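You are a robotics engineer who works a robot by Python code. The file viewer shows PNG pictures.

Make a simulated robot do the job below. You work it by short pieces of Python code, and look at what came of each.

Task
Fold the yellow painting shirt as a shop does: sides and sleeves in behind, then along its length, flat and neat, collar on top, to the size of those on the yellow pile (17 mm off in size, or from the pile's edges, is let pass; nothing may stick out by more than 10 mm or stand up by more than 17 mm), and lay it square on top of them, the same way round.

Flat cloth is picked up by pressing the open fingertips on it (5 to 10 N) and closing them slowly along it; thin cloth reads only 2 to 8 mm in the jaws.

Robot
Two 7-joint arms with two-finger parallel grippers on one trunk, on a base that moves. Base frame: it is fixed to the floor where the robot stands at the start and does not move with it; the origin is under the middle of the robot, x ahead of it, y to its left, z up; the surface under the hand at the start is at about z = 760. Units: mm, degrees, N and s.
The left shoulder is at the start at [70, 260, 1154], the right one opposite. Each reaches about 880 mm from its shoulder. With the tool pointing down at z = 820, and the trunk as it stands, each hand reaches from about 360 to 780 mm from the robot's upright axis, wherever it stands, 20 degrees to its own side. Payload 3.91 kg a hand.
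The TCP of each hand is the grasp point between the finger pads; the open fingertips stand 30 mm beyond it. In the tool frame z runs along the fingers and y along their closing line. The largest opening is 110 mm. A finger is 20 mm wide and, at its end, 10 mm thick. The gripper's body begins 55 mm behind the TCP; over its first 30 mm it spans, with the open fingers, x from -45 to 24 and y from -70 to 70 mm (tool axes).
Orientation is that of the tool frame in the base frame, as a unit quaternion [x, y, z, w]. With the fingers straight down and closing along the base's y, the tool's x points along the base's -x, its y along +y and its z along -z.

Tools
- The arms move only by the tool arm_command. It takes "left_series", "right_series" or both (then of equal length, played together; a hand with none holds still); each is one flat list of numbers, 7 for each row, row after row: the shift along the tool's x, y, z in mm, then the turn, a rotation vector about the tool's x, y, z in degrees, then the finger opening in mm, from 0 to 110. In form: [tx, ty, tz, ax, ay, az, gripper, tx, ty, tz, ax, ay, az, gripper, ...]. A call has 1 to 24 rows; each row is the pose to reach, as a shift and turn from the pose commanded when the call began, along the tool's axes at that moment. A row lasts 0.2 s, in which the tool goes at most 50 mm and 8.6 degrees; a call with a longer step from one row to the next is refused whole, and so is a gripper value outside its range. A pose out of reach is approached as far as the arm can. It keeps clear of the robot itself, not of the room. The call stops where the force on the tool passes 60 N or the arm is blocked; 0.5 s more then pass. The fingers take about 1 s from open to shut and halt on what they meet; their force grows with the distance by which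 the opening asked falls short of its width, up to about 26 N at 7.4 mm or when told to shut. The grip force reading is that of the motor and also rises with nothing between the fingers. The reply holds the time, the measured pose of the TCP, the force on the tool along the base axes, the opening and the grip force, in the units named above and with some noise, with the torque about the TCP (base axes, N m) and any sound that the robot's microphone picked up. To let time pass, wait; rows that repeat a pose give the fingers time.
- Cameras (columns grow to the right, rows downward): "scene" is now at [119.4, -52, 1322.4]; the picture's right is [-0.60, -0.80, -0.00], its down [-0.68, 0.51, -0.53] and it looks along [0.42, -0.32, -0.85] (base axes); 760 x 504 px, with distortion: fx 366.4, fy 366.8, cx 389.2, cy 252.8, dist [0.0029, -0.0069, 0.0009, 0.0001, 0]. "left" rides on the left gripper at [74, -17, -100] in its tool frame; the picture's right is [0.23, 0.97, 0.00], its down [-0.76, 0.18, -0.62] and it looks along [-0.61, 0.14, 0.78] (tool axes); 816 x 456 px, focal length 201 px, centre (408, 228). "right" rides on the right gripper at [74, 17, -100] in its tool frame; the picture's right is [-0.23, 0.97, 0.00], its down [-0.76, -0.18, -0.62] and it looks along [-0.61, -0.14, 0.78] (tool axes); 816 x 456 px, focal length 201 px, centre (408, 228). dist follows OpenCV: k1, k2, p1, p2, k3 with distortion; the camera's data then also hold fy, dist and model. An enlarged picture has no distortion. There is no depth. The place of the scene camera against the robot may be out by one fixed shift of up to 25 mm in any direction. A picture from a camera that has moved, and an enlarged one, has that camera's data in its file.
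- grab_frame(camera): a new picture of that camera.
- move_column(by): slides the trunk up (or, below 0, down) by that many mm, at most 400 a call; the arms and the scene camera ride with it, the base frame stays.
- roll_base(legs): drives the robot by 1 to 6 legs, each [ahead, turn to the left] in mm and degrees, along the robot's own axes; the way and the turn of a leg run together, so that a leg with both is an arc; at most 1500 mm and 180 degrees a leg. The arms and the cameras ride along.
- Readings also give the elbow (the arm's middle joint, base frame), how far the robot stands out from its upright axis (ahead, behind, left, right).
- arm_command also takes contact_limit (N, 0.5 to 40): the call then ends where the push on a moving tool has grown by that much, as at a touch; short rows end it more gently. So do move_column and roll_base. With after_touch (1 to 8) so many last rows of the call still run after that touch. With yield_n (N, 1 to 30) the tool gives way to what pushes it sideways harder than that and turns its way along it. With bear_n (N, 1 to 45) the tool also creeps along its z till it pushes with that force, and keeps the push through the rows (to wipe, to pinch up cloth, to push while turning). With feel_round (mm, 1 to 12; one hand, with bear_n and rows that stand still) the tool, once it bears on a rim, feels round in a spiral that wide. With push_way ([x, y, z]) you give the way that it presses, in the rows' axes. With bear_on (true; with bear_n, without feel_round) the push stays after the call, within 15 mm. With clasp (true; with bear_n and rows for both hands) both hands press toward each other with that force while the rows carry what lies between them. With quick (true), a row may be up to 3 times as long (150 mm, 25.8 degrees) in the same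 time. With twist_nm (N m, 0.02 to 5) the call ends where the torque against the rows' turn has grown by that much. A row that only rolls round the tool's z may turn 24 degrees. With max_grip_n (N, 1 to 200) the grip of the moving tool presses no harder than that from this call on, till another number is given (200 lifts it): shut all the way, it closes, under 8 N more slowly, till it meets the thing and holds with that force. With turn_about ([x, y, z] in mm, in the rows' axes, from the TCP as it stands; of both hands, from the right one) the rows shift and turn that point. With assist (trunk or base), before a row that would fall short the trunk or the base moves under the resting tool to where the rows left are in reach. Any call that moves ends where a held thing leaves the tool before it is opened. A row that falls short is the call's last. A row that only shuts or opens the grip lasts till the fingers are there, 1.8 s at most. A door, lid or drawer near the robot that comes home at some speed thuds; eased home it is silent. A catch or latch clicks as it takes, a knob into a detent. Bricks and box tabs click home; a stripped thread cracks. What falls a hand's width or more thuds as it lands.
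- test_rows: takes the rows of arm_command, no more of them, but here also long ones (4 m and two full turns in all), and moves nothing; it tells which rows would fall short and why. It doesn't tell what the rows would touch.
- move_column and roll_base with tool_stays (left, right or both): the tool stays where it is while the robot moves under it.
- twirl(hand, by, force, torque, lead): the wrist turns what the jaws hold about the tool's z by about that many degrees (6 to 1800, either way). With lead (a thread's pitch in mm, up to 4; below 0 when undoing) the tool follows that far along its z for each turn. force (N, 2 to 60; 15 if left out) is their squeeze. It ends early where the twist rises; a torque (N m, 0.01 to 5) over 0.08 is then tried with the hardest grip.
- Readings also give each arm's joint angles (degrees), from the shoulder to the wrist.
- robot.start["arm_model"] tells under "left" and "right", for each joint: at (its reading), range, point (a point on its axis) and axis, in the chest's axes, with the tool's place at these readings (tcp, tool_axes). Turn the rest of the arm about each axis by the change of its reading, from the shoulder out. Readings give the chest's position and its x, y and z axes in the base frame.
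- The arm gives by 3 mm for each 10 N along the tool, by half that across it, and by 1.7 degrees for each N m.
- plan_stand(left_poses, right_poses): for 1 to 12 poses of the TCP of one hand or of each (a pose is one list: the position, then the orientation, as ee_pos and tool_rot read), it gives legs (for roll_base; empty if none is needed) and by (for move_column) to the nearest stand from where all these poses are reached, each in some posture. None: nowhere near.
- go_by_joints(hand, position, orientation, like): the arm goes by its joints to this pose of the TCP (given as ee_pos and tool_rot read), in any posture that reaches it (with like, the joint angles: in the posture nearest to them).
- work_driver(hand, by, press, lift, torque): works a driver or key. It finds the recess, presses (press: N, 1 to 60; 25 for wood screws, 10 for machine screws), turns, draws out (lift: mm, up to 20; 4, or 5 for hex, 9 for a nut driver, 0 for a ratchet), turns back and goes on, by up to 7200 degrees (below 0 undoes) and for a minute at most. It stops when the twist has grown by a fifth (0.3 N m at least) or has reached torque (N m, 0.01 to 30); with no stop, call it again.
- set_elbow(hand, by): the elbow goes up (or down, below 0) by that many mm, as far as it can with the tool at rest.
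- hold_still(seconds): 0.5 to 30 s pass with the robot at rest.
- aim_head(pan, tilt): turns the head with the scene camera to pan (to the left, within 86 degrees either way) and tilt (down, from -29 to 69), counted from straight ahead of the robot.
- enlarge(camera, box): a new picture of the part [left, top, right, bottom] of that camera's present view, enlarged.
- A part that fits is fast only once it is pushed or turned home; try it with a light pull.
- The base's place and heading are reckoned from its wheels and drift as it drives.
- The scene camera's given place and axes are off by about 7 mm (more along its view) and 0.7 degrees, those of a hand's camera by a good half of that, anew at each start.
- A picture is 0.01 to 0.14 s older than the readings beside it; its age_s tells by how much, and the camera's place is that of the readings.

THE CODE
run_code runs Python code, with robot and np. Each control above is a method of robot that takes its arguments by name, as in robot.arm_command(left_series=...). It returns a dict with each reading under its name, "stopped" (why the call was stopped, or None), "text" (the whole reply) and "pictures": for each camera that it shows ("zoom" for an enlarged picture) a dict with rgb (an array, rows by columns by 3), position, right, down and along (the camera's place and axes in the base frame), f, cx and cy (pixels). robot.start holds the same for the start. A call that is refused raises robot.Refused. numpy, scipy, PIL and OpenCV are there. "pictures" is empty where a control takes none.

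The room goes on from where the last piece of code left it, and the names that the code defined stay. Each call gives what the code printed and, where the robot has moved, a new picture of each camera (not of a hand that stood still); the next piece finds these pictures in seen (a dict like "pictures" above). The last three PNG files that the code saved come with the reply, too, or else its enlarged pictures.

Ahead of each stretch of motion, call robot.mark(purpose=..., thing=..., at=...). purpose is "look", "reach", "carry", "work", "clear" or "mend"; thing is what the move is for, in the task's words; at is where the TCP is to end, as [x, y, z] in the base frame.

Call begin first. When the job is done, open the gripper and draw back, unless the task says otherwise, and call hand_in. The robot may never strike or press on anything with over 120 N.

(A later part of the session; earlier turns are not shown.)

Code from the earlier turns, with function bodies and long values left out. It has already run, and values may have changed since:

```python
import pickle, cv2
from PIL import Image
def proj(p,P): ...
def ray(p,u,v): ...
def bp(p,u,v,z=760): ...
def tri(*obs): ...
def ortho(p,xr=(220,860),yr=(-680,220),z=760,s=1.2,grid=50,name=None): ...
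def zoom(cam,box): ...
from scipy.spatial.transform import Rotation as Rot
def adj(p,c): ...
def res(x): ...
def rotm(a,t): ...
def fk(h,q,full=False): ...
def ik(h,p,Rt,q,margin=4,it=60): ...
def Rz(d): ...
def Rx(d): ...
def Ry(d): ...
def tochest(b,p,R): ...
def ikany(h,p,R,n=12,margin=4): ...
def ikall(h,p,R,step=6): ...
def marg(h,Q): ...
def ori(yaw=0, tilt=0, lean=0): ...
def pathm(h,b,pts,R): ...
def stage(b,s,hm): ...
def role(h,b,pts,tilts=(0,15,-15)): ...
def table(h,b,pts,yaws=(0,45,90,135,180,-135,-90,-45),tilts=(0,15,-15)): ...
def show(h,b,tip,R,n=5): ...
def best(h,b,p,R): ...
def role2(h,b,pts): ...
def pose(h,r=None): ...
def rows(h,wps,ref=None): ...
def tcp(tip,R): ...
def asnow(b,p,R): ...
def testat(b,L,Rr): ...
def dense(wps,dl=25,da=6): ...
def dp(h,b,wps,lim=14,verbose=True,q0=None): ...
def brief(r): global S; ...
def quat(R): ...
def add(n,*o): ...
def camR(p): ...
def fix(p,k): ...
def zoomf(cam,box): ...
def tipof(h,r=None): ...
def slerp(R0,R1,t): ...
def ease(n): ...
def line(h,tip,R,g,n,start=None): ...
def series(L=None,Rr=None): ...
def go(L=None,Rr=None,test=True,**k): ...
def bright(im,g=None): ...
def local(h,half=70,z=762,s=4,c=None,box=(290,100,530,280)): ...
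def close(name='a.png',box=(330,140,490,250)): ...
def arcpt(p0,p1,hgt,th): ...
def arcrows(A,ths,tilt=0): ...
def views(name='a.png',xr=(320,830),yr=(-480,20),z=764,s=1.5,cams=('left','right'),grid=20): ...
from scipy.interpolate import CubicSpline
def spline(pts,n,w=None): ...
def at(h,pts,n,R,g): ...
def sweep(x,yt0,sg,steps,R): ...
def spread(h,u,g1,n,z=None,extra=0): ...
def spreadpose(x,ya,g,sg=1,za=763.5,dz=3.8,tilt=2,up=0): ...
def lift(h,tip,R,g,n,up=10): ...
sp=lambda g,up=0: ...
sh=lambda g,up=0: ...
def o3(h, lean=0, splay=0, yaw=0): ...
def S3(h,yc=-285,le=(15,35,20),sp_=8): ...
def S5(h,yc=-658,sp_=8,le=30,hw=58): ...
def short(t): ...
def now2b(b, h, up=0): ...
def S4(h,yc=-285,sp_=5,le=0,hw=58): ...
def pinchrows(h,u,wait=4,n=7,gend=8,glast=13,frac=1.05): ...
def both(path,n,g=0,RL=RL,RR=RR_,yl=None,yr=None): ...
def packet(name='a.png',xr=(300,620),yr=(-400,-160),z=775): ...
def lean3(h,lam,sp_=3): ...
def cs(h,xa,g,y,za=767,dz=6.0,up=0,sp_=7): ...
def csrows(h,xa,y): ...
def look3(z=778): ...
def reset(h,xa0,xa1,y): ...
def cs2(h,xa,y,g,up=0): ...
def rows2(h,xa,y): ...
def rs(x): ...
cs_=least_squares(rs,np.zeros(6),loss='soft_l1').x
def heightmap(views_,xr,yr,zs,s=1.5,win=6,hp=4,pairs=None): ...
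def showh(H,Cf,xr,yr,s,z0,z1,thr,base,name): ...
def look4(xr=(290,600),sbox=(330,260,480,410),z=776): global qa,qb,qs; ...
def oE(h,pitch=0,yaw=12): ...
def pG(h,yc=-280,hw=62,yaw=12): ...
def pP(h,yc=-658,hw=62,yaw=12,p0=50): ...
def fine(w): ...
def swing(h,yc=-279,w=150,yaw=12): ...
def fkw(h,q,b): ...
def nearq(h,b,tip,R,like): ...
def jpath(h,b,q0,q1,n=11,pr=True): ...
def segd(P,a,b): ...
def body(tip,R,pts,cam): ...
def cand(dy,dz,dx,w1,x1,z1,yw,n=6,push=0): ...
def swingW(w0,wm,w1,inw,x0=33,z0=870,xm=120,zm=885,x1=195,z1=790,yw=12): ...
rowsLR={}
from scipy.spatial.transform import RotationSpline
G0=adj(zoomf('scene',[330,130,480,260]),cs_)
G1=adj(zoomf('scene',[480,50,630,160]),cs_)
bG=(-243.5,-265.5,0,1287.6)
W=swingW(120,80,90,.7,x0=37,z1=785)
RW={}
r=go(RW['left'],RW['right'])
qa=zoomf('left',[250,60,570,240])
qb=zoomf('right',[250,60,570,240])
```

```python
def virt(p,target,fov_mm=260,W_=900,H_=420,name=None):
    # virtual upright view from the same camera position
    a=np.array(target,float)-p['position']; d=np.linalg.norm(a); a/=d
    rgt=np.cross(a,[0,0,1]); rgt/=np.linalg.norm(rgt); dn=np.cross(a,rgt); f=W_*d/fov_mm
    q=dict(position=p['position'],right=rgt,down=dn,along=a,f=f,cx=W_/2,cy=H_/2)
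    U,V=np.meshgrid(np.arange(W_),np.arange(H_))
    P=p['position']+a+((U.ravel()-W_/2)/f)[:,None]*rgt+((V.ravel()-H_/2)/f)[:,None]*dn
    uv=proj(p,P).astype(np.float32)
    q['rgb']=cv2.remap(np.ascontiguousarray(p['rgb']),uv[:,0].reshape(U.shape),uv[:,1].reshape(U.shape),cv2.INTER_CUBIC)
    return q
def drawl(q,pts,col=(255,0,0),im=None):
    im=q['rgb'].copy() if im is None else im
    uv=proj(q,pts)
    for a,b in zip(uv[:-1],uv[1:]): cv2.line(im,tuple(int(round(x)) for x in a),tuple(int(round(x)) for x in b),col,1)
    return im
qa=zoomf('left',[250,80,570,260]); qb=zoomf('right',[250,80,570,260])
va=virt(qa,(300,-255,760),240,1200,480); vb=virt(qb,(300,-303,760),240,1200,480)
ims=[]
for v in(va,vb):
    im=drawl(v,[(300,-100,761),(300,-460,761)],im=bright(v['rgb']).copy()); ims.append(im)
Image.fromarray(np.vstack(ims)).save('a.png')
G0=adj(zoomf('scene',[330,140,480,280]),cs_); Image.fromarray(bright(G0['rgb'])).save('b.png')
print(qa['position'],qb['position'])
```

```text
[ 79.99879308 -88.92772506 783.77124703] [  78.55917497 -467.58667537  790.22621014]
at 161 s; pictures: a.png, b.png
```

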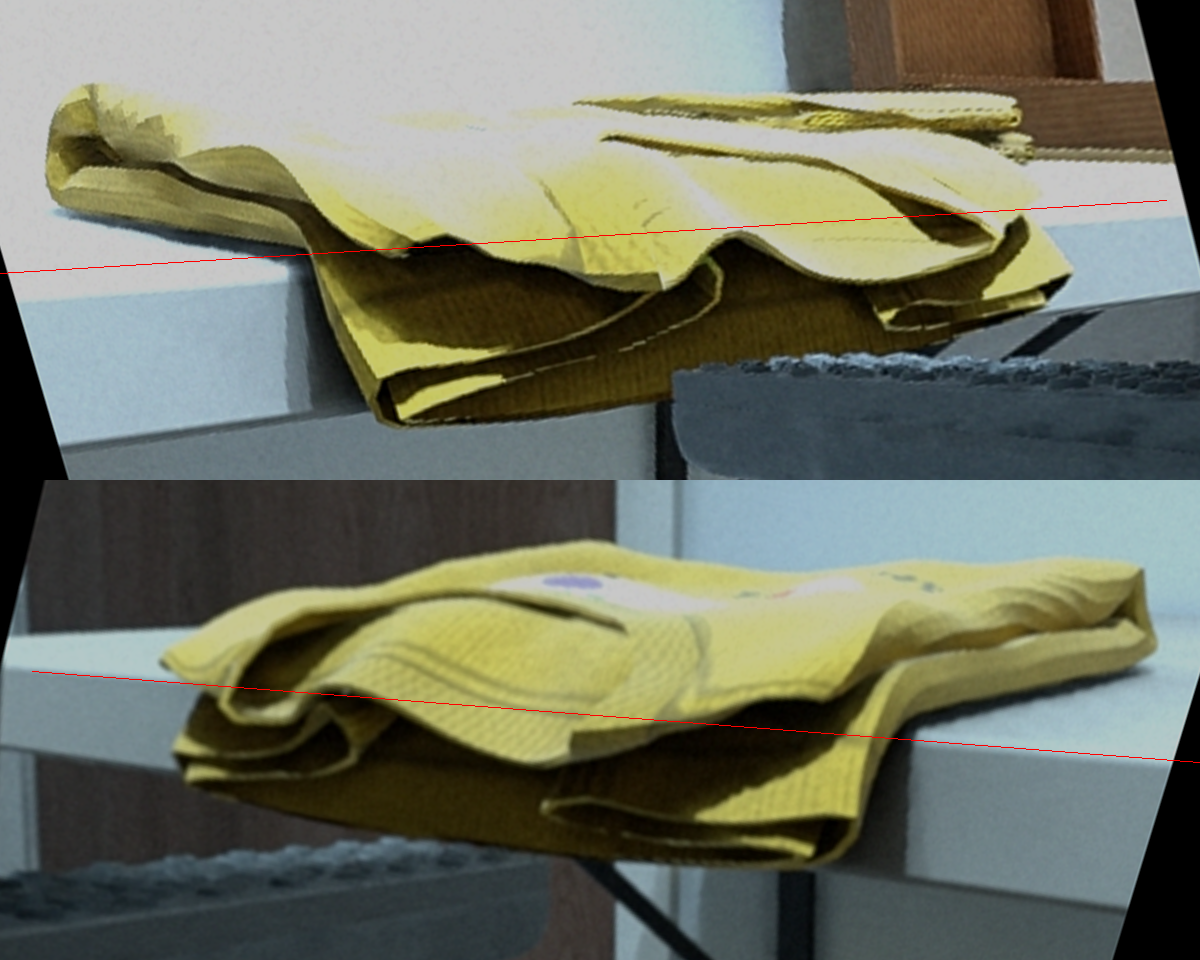

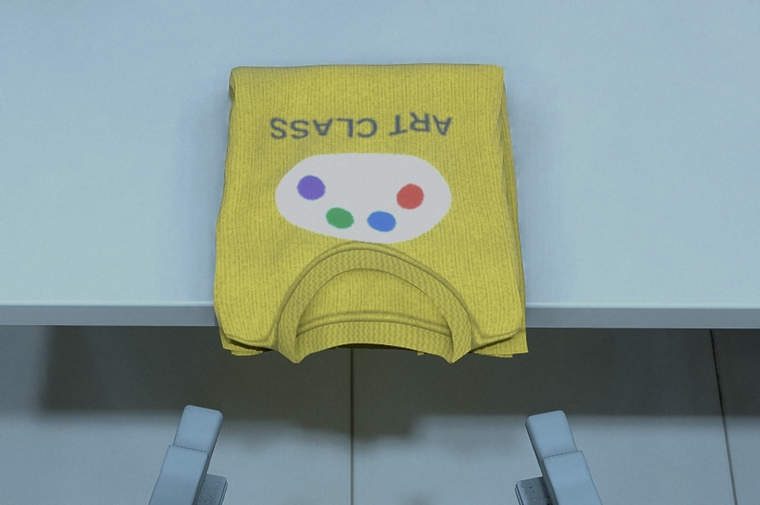

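```python
for n,obs in dict(colL=[(va,663,283),(vb,237,232),(G0,297,362)],colR=[(va,995,243),(vb,570,265),(G0,453,362)],
    hemL=[(va,378,378),(vb,175,268),(G0,223,349)],hemR=[(va,1072,272),(vb,856,338),(G0,527,351)],
    shL=[(va,400,252),(vb,162,183),(G0,222,334)],shR=[(vb,838,216),(G0,522,331)],
    farL=[(va,90,85),(G0,233,68)],farR=[(vb,1142,88),(G0,502,66)]).items():
    X,e=tri(*obs); print(n,X.round(1),e)
def linexz(obs):
    A=[];b=[]
    for p,u,v in obs:
        d=ray(p,u,v); n=np.array([d[2],-d[0]]); n/=np.linalg.norm(n); A.append(n); b.append(n@p['position'][[0,2]])
    x=np.linalg.lstsq(np.array(A),np.array(b),rcond=None)[0]; return x.round(1),(np.array(A)@x-b).round(1)
print('lower',linexz([(va,100,440),(va,350,412),(vb,830,395),(vb,1100,428),(G0,150,325),(G0,600,328)]))
print('top',linexz([(va,50,298),(va,280,281),(vb,920,279),(vb,1160,287),(G0,150,305),(G0,600,307)]))
print('lower, hand cams',linexz([(va,100,440),(va,350,412),(va,1150,300),(vb,830,395),(vb,1100,428),(vb,20,267)]))
for nm,v,pts in(('a',va,[(395,426),(500,424),(600,411),(660,400),(1040,310)]),('b',vb,[(820,386),(700,385),(560,378),(400,358),(190,302)])):
    for u,w in pts:
        d=ray(v,u,w); print(nm,[(v['position']+d*(x-v['position'][0])/d[0]).round() for x in(280,)])
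```

```text
colL [ 260.1 -237.2  758.3] [2.2, 3.2, 2.0]
colR [ 259.1 -326.6  759.6] [1.2, 1.4, 0.4]
hemL [ 277.  -192.1  744.9] [2.4, 4.1, 2.5]
hemR [ 272.1 -372.2  749.9] [1.8, 1.9, 0.8]
shL [ 274.  -193.8  765.6] [3.0, 3.3, 2.3]
shR [ 274.9 -367.   769.7] [1.2, 1.2]
farL [ 446.8 -196.4  794.3] [4.2, 4.2]
farR [ 456.5 -362.4  789.8] [1.1, 1.1]
lower (array([297.3, 734.9]), array([-1., -2.,  1.,  2., -0., -0.]))
top (array([297.8, 757.9]), array([-1.1, -1.1,  0.1,  2.1, -0.3,  0.3]))
lower, hand cams (array([436.8, 702.2]), array([-0.2, -2. , -1.8, -0.8,  0.8,  3.9]))
a [array([ 280., -197.,  734.])]
a [array([ 280., -218.,  731.])]
a [array([ 280., -240.,  731.])]
a [array([ 280., -254.,  731.])]
a [array([ 280., -373.,  738.])]
b [array([ 280., -363.,  742.])]
b [array([ 280., -340.,  739.])]
b [array([ 280., -308.,  736.])]
b [array([ 280., -267.,  735.])]
b [array([ 280., -198.,  740.])]
at 161 s; pictures: none, as the robot has not moved
```

```python
yc=-281.5
robot.mark(purpose='reach',thing='yellow painting shirt',at=[263,-213,758])
RW={}
for h,sg in(('left',1),('right',-1)):
    t=tipof(h);R0=pose(h)[1];R1=oE(h,0,12)
    pts=spline([t,[228,yc+sg*75,764],[260,yc+sg*66,758],[292,yc+sg*62,758]],8)
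    RW[h]=[(p_,slerp(R0,R1,min(1,(k+1)/4)),min(74,55+(k+1)*7)) for k,p_ in enumerate(pts)]
print([np.round(x[0]).tolist() for x in RW['left']])
r=go(RW['left'],RW['right'])
def side(name='a.png',tx=295,tz=762,fov=170,hw=62,box=(270,90,570,260),lines=True):
    global qa,qb,va,vb
    qa=zoomf('left',list(box)); qb=zoomf('right',[816-box[2],box[1],816-box[0],box[3]])
    va=virt(qa,tipof('left')+[0,-5,0],fov,1100,560); vb=virt(qb,tipof('right')+[0,5,0],fov,1100,560)
    Image.fromarray(np.vstack([bright(va['rgb']),bright(vb['rgb'])])).save(name)
side()
G0=adj(zoomf('scene',[340,150,470,280]),cs_); Image.fromarray(bright(G0['rgb'])).save('b.png')
```

```text
[[200.0, -193.0, 781.0], [210.0, -198.0, 774.0], [222.0, -204.0, 766.0], [237.0, -210.0, 761.0], [254.0, -214.0, 758.0], [270.0, -217.0, 758.0], [283.0, -219.0, 758.0], [292.0, -220.0, 758.0]]
t 163.5 stop: None base [-243.7, -264.7, -0.0] chest z 1287.4
  left tip [ 292.4 -219.6  757.9] z-ax [ 0.98 -0.21 -0.  ] y-ax [0. 0. 1.] F [-0.1, -1.0, -0.3] open 74.2 grip 0.0 q [15, 4, -81, 53, 63, 2, -49]
  right tip [ 292.5 -343.5  757.7] z-ax [ 0.98  0.2  -0.01] y-ax [-0.01 -0.   -1.  ] F [-0.1, 0.6, -0.1] open 73.6 grip 0.1 q [16, 9, -82, 57, 64, 0, -47]
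["left joints allow a turn about the tool's z of: [150.0, -230.0]", "right joints allow a turn about the tool's z of: [270.0, -150.0]"]
at 163 s; pictures: scene, right, left, a.png, b.png
```

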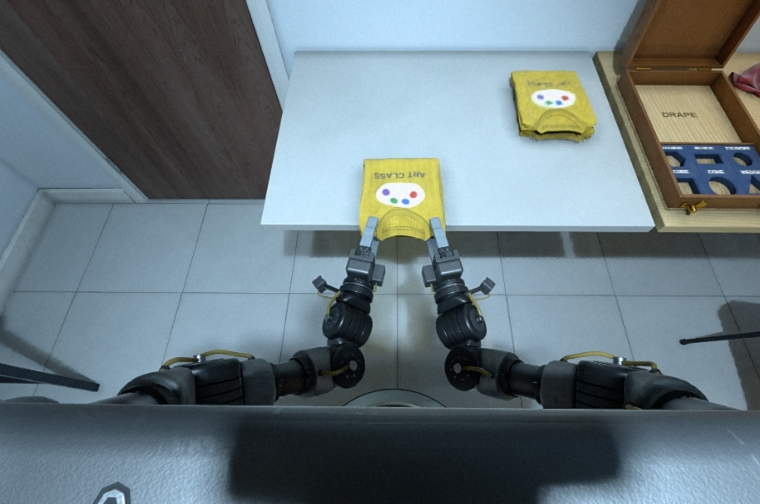

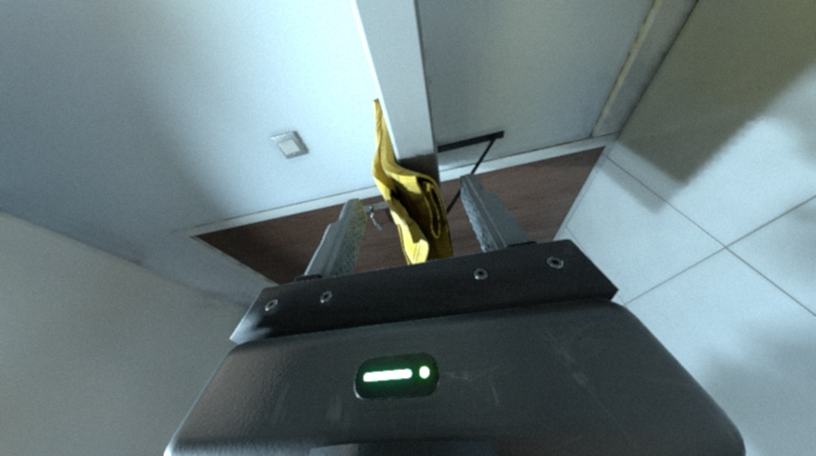

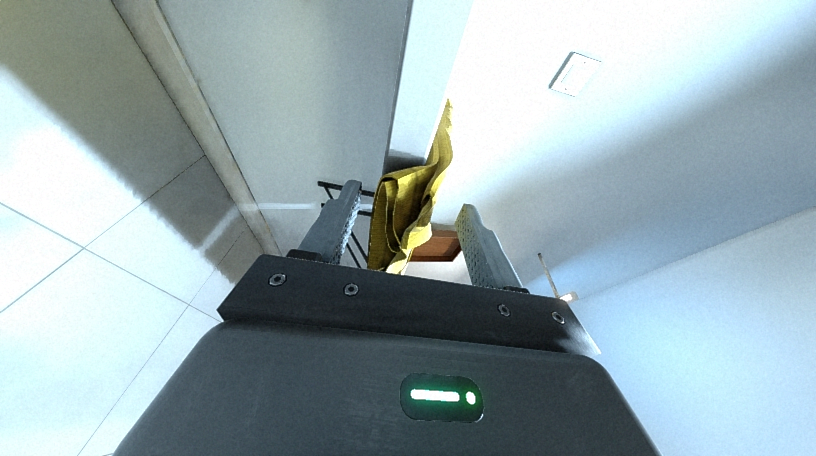

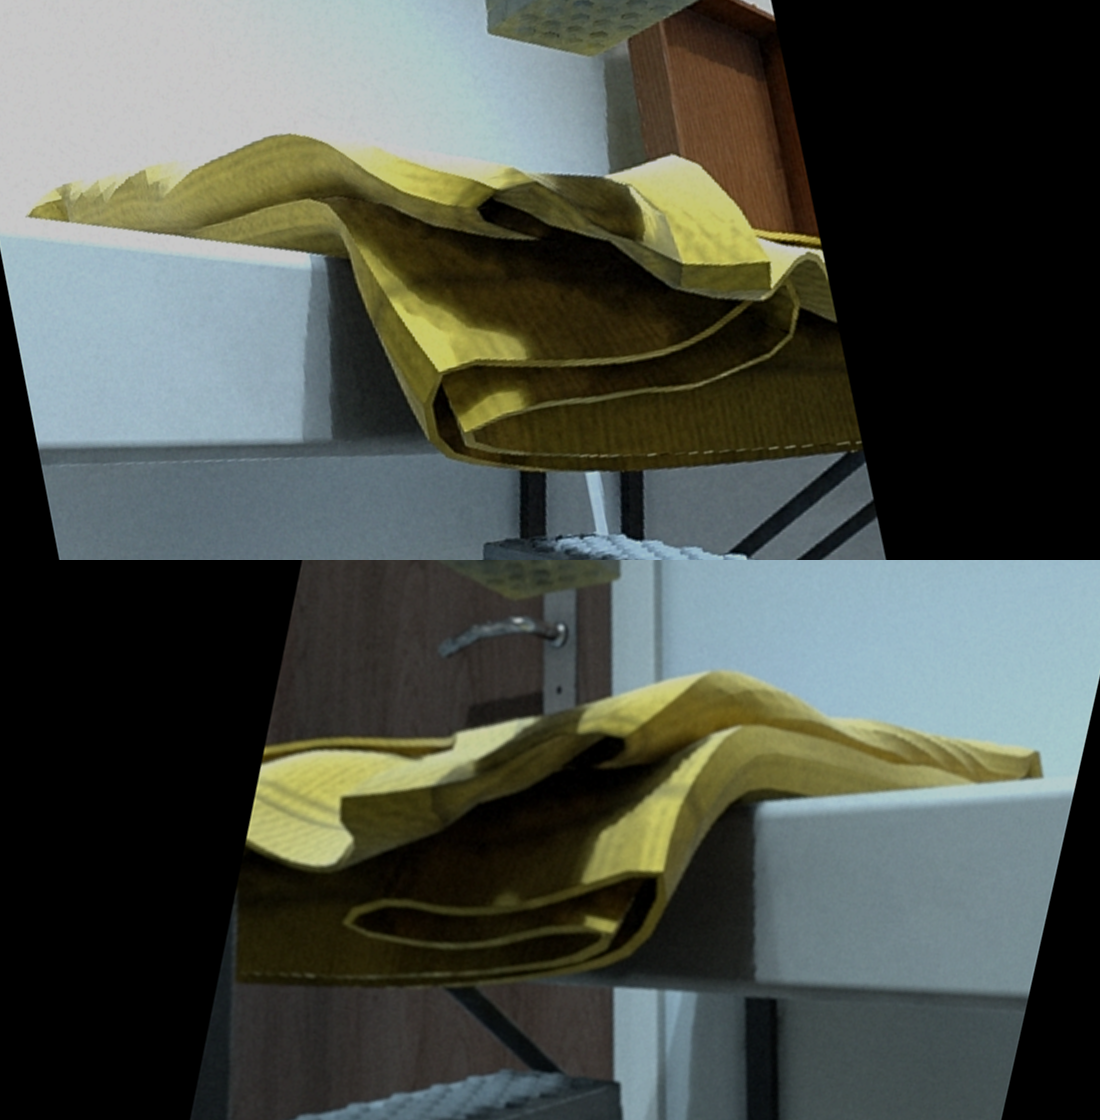

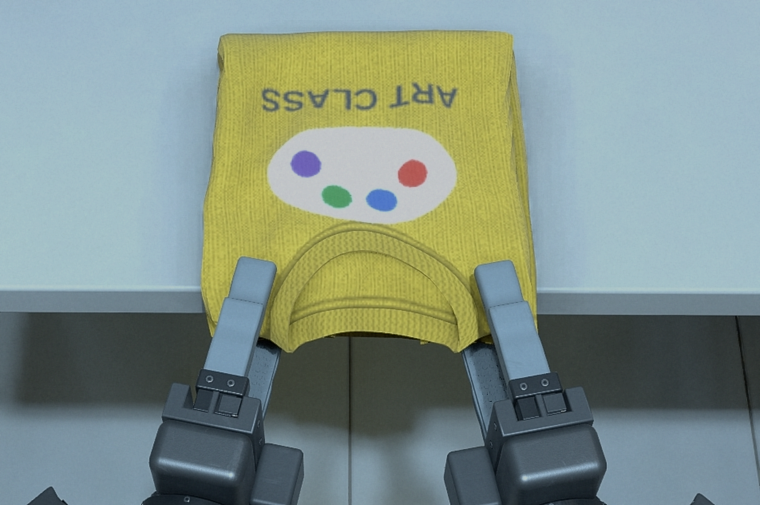

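```python
for u,v in[(240,257),(277,262),(474,264),(512,260)]: print(bp(G0,u,v,805).round(1))
for h in('left','right'):
    t=tipof(h);R=pose(h)[1]; print(h,(t+10*R[:,0]).round(1),(t-10*R[:,0]).round(1))
for u,v in[(150,290),(600,293)]: print('top',bp(G0,u,v,759).round(1))
for u,v in[(150,312),(600,315)]: print('low',bp(G0,u,v,735).round(1))
for nm,v,pts in(('a',va,[(100,232),(300,262),(100,455),(300,445)]),('b',vb,[(800,240),(1050,222),(800,432),(1000,436)])):
    for u,w in pts:
        d=ray(v,u,w); print(nm,(v['position']+d*(298-v['position'][0])/d[0]).round(1))
```

```text
[ 289.1 -209.4  805. ]
[ 286.2 -228.8  805. ]
[ 285.7 -331.5  805. ]
[ 288.3 -351.4  805. ]
left [ 294.5 -209.8  757.9] [ 290.3 -229.4  757.9]
right [ 294.5 -353.2  757.7] [ 290.4 -333.7  757.7]
top [ 297.  -156.6  759. ]
top [ 296.9 -405.7  759. ]
low [ 297.1 -153.9  735. ]
low [ 297.1 -409.8  735. ]
a [ 298.  -159.2  757.8]
a [ 298.  -184.7  757. ]
a [ 298.  -160.7  732.7]
a [ 298.  -185.6  733.3]
b [ 298.  -378.   761.2]
b [ 298.  -408.7  760.7]
b [ 298.  -377.4  735.9]
b [ 298.  -402.5  736.7]
at 163 s; pictures: none, as the robot has not moved
```

```python
robot.mark(purpose='reach',thing='yellow painting shirt',at=[266,-213,779])
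sc=[(295,728,69),(294.5,735,63),(291.5,742,57),(288.5,749,51),(287.5,755,45),(291,758,41),(295,758.5,41)]
RW={h:[(np.array([x,yc+sg*62,z+g/2]),oE(h,0,12),g) for x,z,g in sc] for h,sg in(('left',1),('right',-1))}
r=go(RW['left'],RW['right'],contact_limit=8)
side(box=(270,110,570,280))
G0=adj(zoomf('scene',[340,150,470,280]),cs_); Image.fromarray(bright(G0['rgb'])).save('b.png')
```

```text
t 165.3 stop: None base [-243.7, -264.7, -0.0] chest z 1287.4
  left tip [ 294.8 -219.3  778.7] z-ax [ 0.98 -0.21 -0.  ] y-ax [0. 0. 1.] F [0.3, -0.7, -0.5] open 41.2 grip 0.1 q [16, 7, -82, 61, 63, -2, -53]
  right tip [ 294.8 -343.1  778.6] z-ax [0.98 0.21 0.  ] y-ax [ 0.  0. -1.] F [0.1, 0.4, 0.1] open 40.8 grip 0.0 q [17, 12, -83, 64, 64, -3, -51]
["left joints allow a turn about the tool's z of: [140.0, -240.0]", "right joints allow a turn about the tool's z of: [270.0, -140.0]"]
at 165 s; pictures: scene, right, left, a.png, b.png
```

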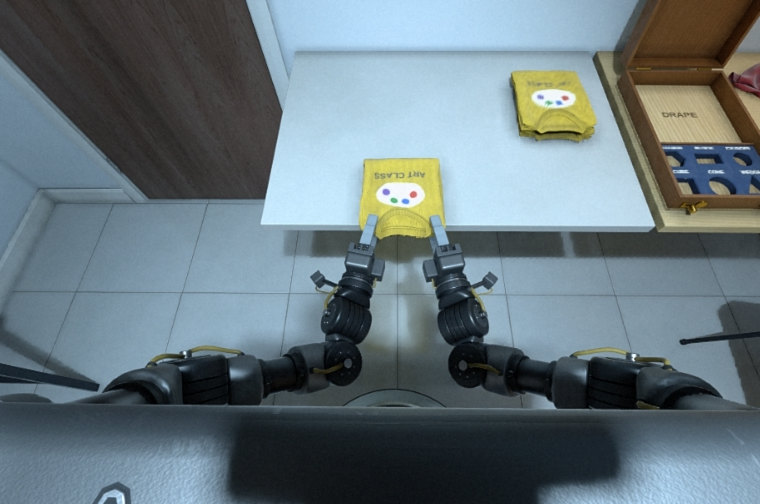

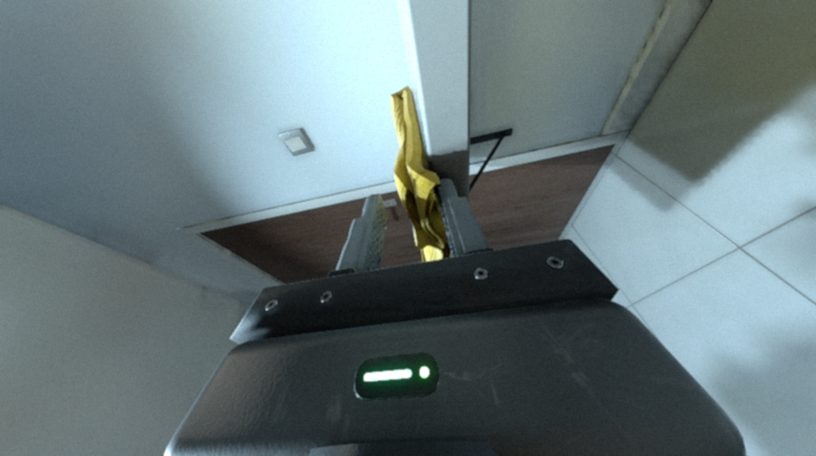

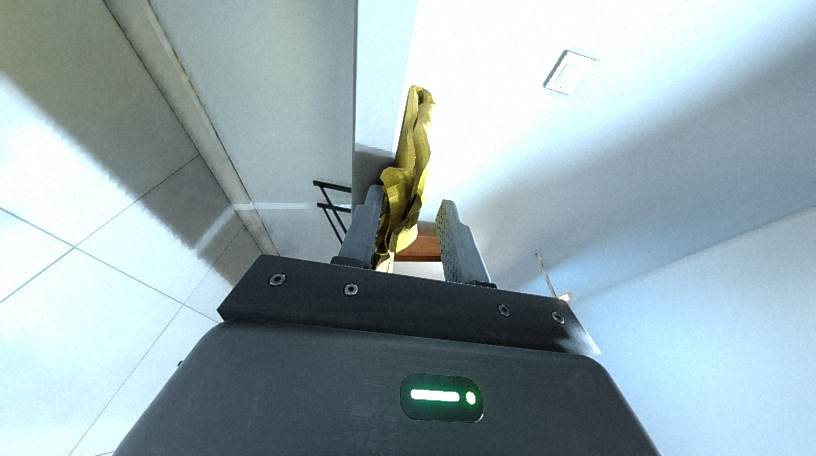

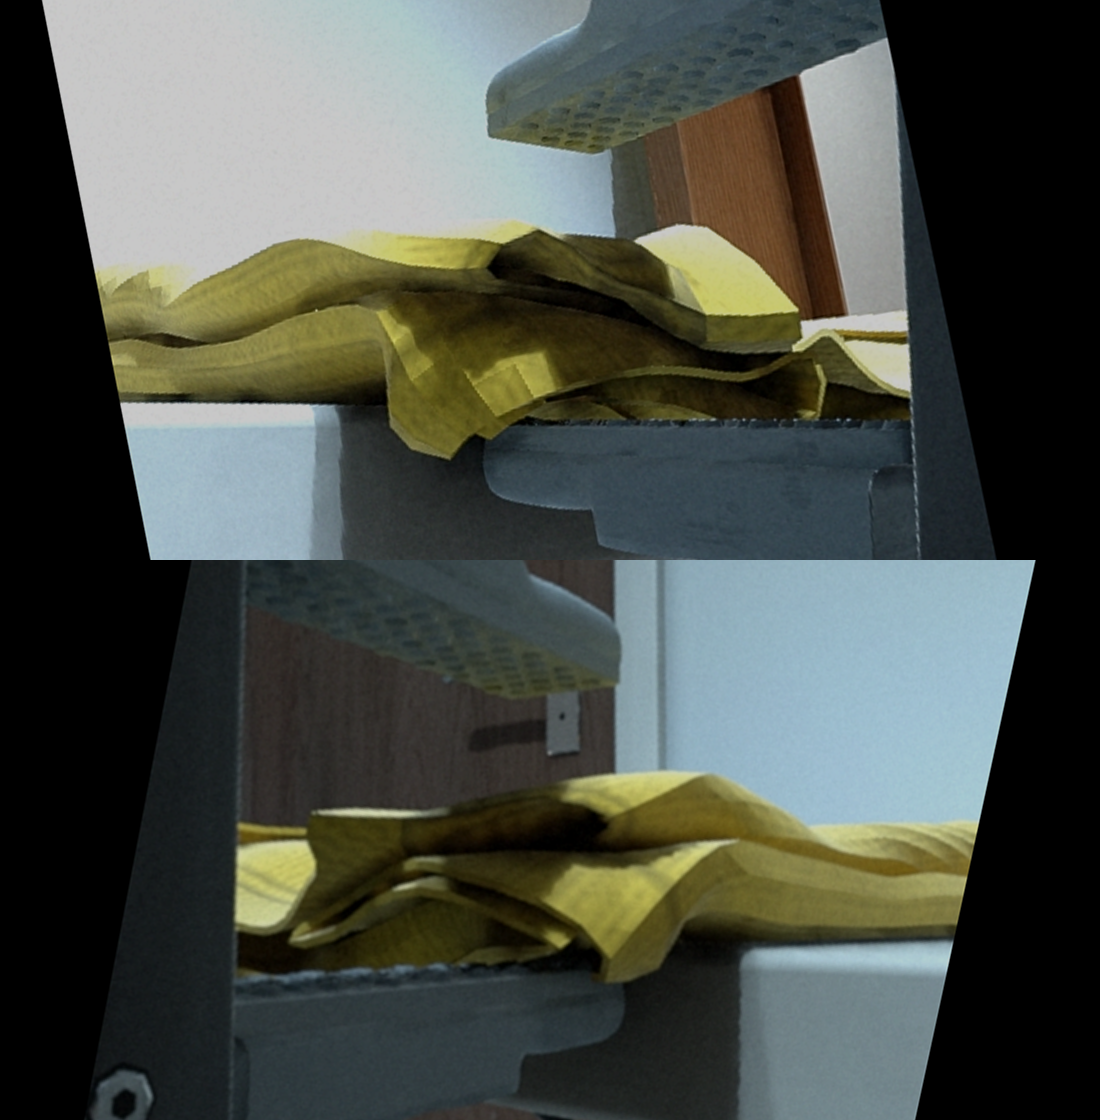

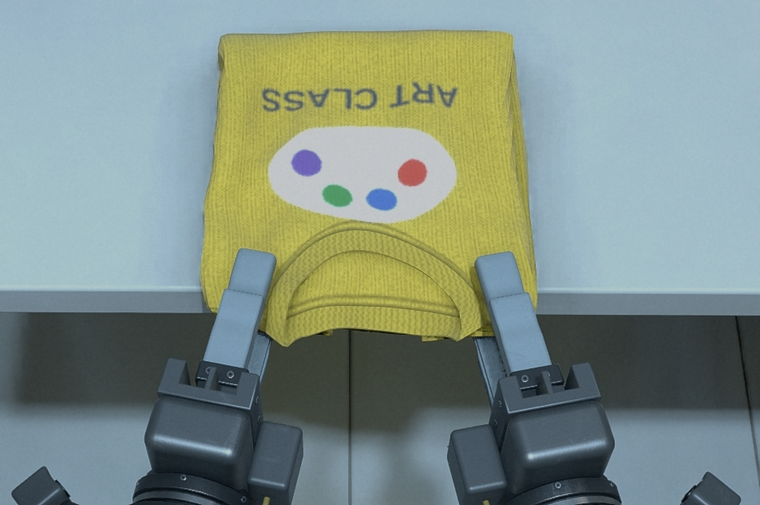

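```python
qa=zoomf('left',[330,160,470,270]); qb=zoomf('right',[346,160,486,270])
ims=[]
for h,q in(('left',qa),('right',qb)):
    t=tipof(h);R=pose(h)[1]
    v=virt(q,t-15*R[:,2]+[0,0,-14],80,1200,520)
    im=(255*(v['rgb']/255.)**0.55).astype(np.uint8).copy()
    for d in(0,10,20,30):
        a=t-d*R[:,2]+[0,0,-20.5]
        uv=proj(v,[a+10*R[:,0]])[0]; cv2.circle(im,tuple(int(x) for x in uv),3,(255,0,0),-1); cv2.putText(im,str(d),(int(uv[0]),int(uv[1])+40),0,0.5,(255,0,0),1)
        uv=proj(v,[a-10*R[:,0]])[0]; cv2.circle(im,tuple(int(x) for x in uv),3,(0,255,255),-1); cv2.putText(im,str(d),(int(uv[0]),int(uv[1])+60),0,0.5,(0,255,255),1)
    ims.append(im)
Image.fromarray(np.vstack(ims)).save('a.png')
G1=adj(zoomf('scene',[355,205,445,255]),cs_); Image.fromarray((255*(G1['rgb']/255.)**0.7).astype(np.uint8)).save('b.png')
```

```text
at 165 s; pictures: a.png, b.png
```

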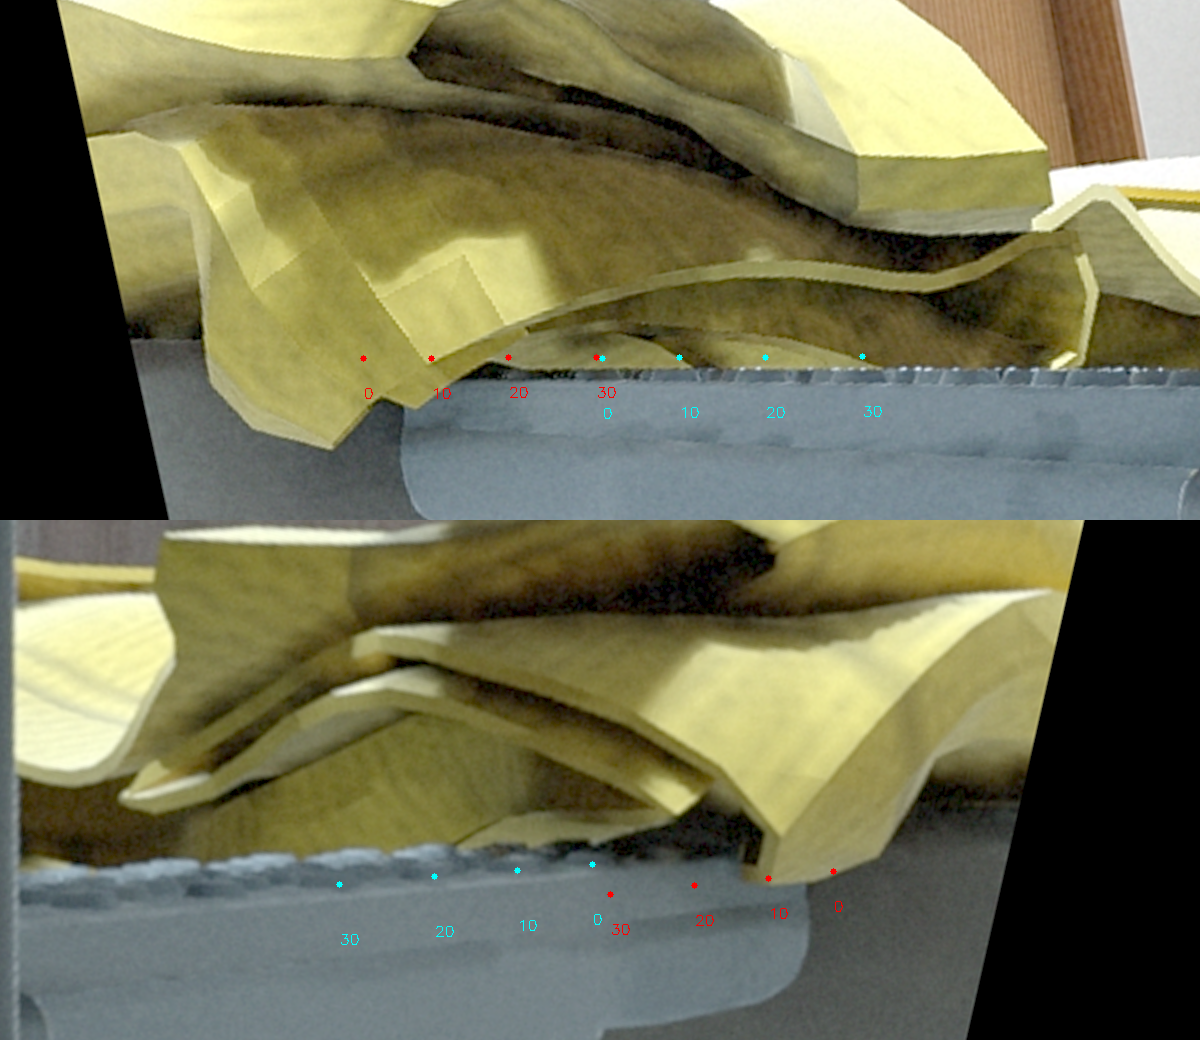

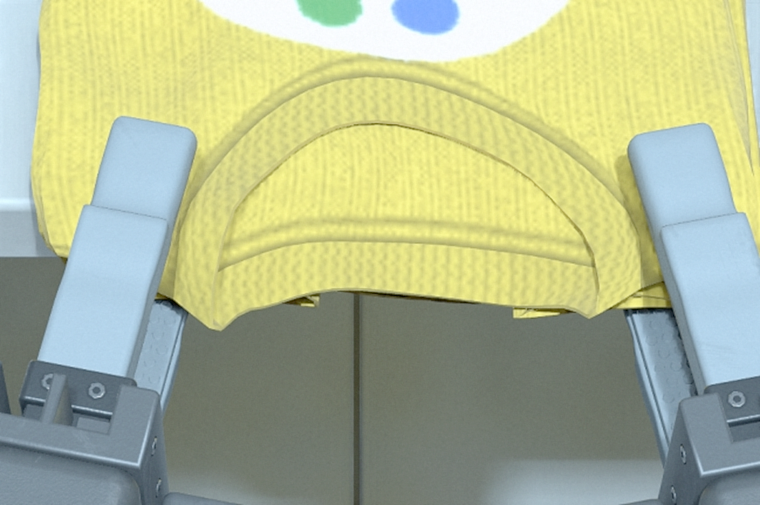

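```python
robot.mark(purpose='reach',thing='yellow painting shirt',at=[265,-213,765])
sc=[(295,776,34),(294.5,773,27),(294.5,770,20),(294.5,767.5,14),(294.5,765.5,0),(294.5,765.5,0),(294.5,765.5,0)]
RW={h:[(np.array([x,yc+sg*62,z]),oE(h,0,12),g) for x,z,g in sc] for h,sg in(('left',1),('right',-1))}
r=go(RW['left'],RW['right'])
side(box=(290,120,530,280),fov=130)
G0=adj(zoomf('scene',[340,150,470,280]),cs_); Image.fromarray(bright(G0['rgb'])).save('b.png')
```

```text
t 166.8 stop: None base [-243.7, -264.7, -0.0] chest z 1287.5
  left tip [ 294.9 -219.8  766. ] z-ax [ 0.98 -0.21  0.01] y-ax [-0.01  0.    1.  ] F [-0.1, -0.5, -0.1] open 8.6 grip 14.4 q [16, 5, -81, 55, 63, 2, -50]
  right tip [ 294.3 -343.6  766.2] z-ax [0.98 0.21 0.  ] y-ax [ 0.  0. -1.] F [0.0, 0.6, 0.0] open 7.6 grip 11.2 q [16, 10, -82, 60, 64, 0, -49]
["left joints allow a turn about the tool's z of: [150.0, -230.0]", "right joints allow a turn about the tool's z of: [270.0, -140.0]"]
at 167 s; pictures: scene, right, left, a.png, b.png
```

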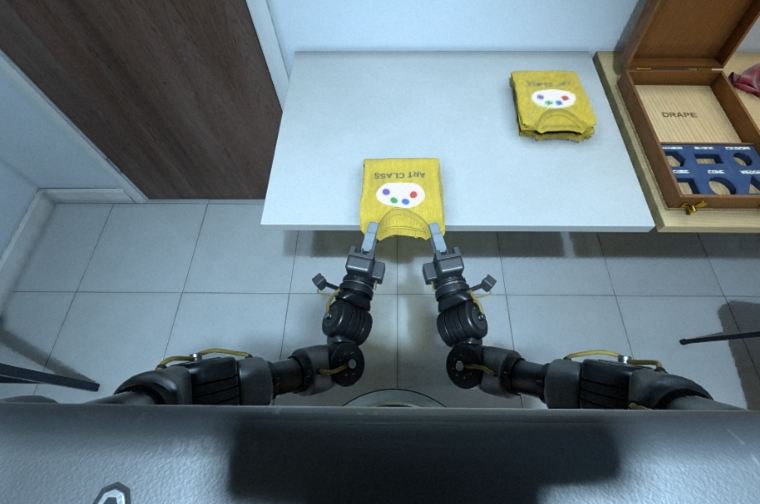

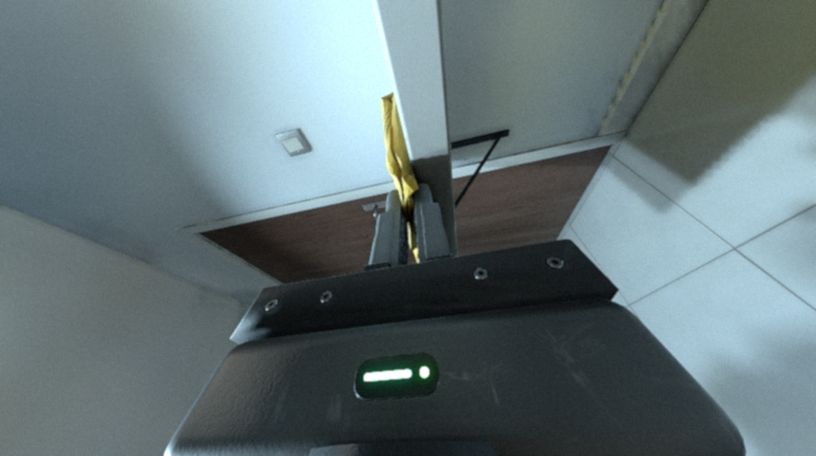

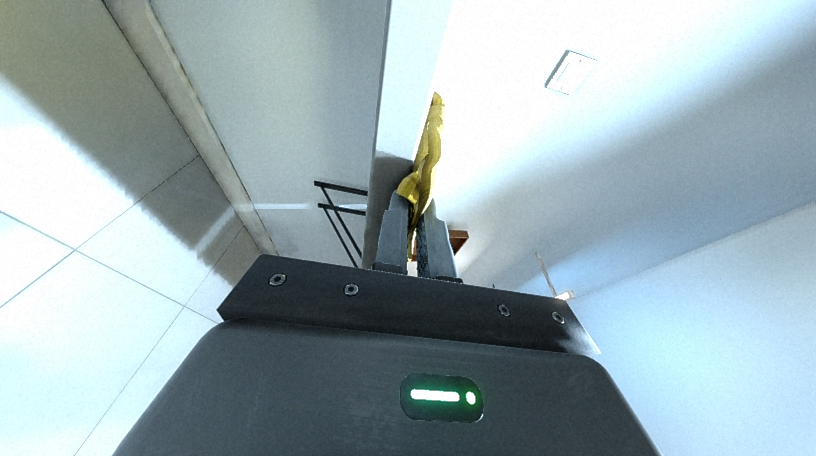

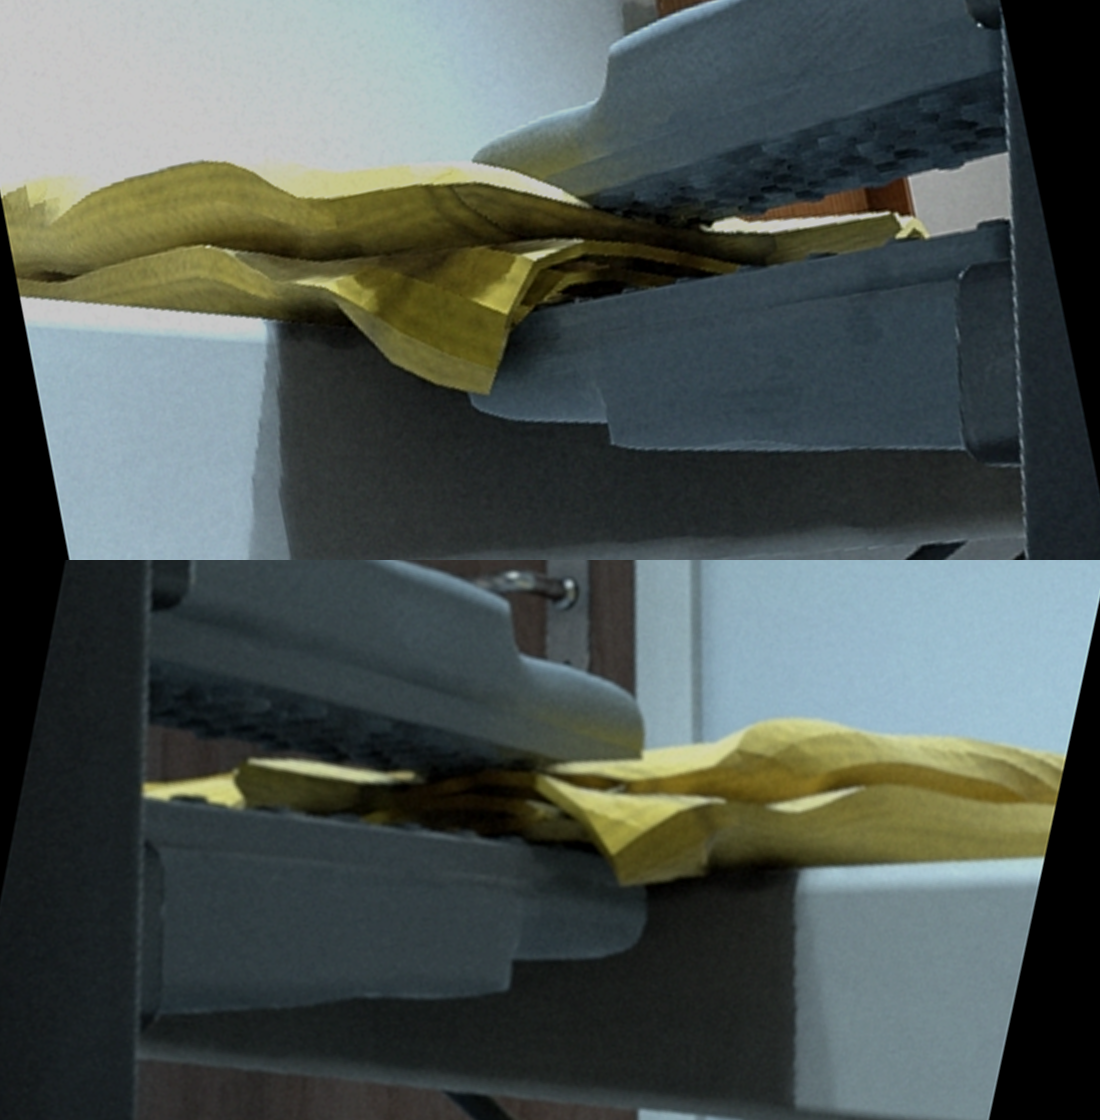

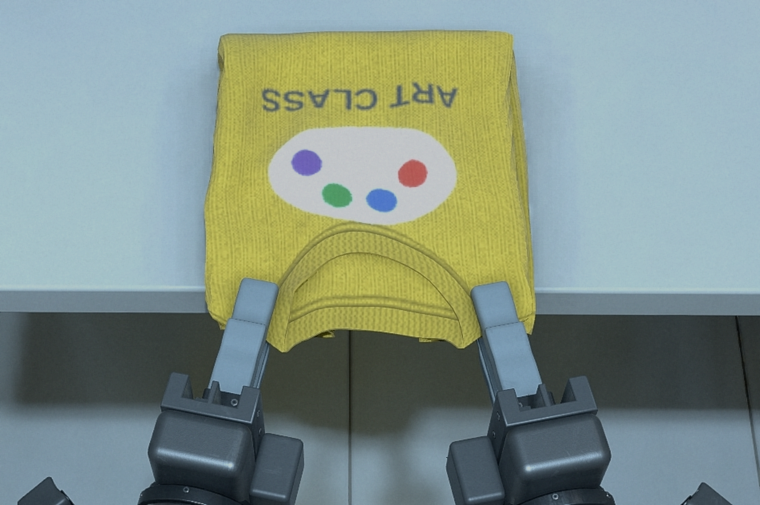

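```python
def oH(h,p): return Ry(p)@oE(h,0,12)
print(oH('left',45).round(2))
LW=[(303,795,12),(320,850,30),(338,920,42),(345,980,45),(345,1050,45)]
def HW(h,W,y0): return [((x,y0+(62 if h=='left' else -62),z),oH(h,p)) for x,z,p in W]
print(short(testat(bG,HW('left',LW,yc),HW('right',LW,yc))))
for bx in(-20,10,30):
    DW=[(345+243.5+bx,1050,45),(700,1020,48),(755,985,50),(670,890,42),(587,803,25),(540,812,25)]
    # express the laying poses in the present chest frame
    off=np.array([bG[0]-bx,0,0])
    L=HW('left',LW,yc)+[(np.array(t)+off,R) for t,R in HW('left',DW,yc)]; Rr=HW('right',LW,yc)+[(np.array(t)+off,R) for t,R in HW('right',DW,yc)]
    print(bx,short(testat(bG,L,Rr)))
p=adj(fix(robot.grab_frame(camera='scene')['pictures']['scene'],'scene'),cs_)
print('chair foot',bp(p,682,341,0).round(),'left foot',bp(p,97,386,0).round())
```

```text
[[ 0.15  0.71  0.69]
 [ 0.98  0.   -0.21]
 [-0.15  0.71 -0.69]]
every row is in reach
-20 every row is in reach
10 every row is in reach
30 every row is in reach
chair foot [  246. -1388.     0.] left foot [ 57. 840.   0.]
at 167 s; pictures: scene
```

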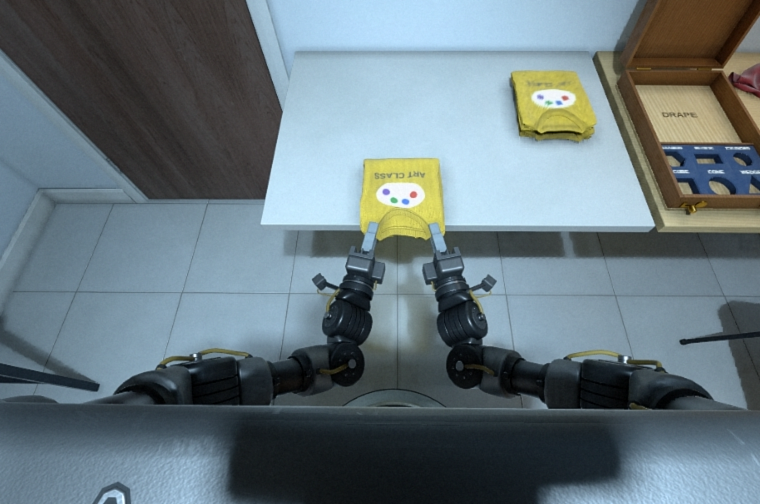

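```python
Gs=adj(zoomf('scene',[490,55,620,155]),cs_)   # pile as seen from this stand
robot.mark(purpose='carry',thing='yellow painting shirt',at=[324,-213,1071])
def prow(W,y0,n,g=0,hw=62):
    W=np.array(W,float); d=np.r_[0,np.cumsum(np.linalg.norm(np.diff(W[:,:2],axis=0),axis=1))]
    pts=spline(W,n,w=d)
    return [[(np.array([x,y0+sg*hw,z]),oH(h,p),g) for x,z,p in pts] for h,sg in(('left',1),('right',-1))]
L,Rr=prow([(294.5,766,0),(297,795,12),(311,850,30)],yc,7)
print([np.round(x[0]).tolist() for x in L])
r=go(L,Rr)
qa=zoomf('left',[270,70,570,280]); qb=zoomf('right',[246,70,546,280])
va=virt(qa,tipof('left')+[35,-10,-25],230,1100,640); vb=virt(qb,tipof('right')+[35,10,-25],230,1100,640)
Image.fromarray(np.vstack([bright(va['rgb']),bright(vb['rgb'])])).save('a.png')
G0=adj(zoomf('scene',[340,140,470,260]),cs_); Image.fromarray(bright(G0['rgb'])).save('b.png')
```

```text
[[295.0, -220.0, 775.0], [296.0, -220.0, 787.0], [298.0, -220.0, 801.0], [301.0, -220.0, 816.0], [305.0, -220.0, 830.0], [308.0, -220.0, 842.0], [311.0, -220.0, 850.0]]
t 168.7 stop: None base [-243.7, -264.7, -0.0] chest z 1287.4
  left tip [ 311.4 -219.6  849.9] z-ax [ 0.85 -0.2  -0.49] y-ax [ 0.5  -0.    0.86] F [0.0, -0.7, -0.9] open 8.4 grip 14.2 q [24, 18, -74, 102, 45, -53, -62]
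  right tip [ 311.5 -344.   849.9] z-ax [ 0.84  0.21 -0.49] y-ax [-0.5  -0.   -0.86] F [-0.1, 1.0, -0.5] open 7.6 grip 10.7 q [26, 24, -76, 104, 42, -53, -56]
["left joints allow a turn about the tool's z of: [220.0, -160.0]", "right joints allow a turn about the tool's z of: [200.0, -180.0]"]
at 169 s; pictures: scene, right, left, a.png, b.png
```

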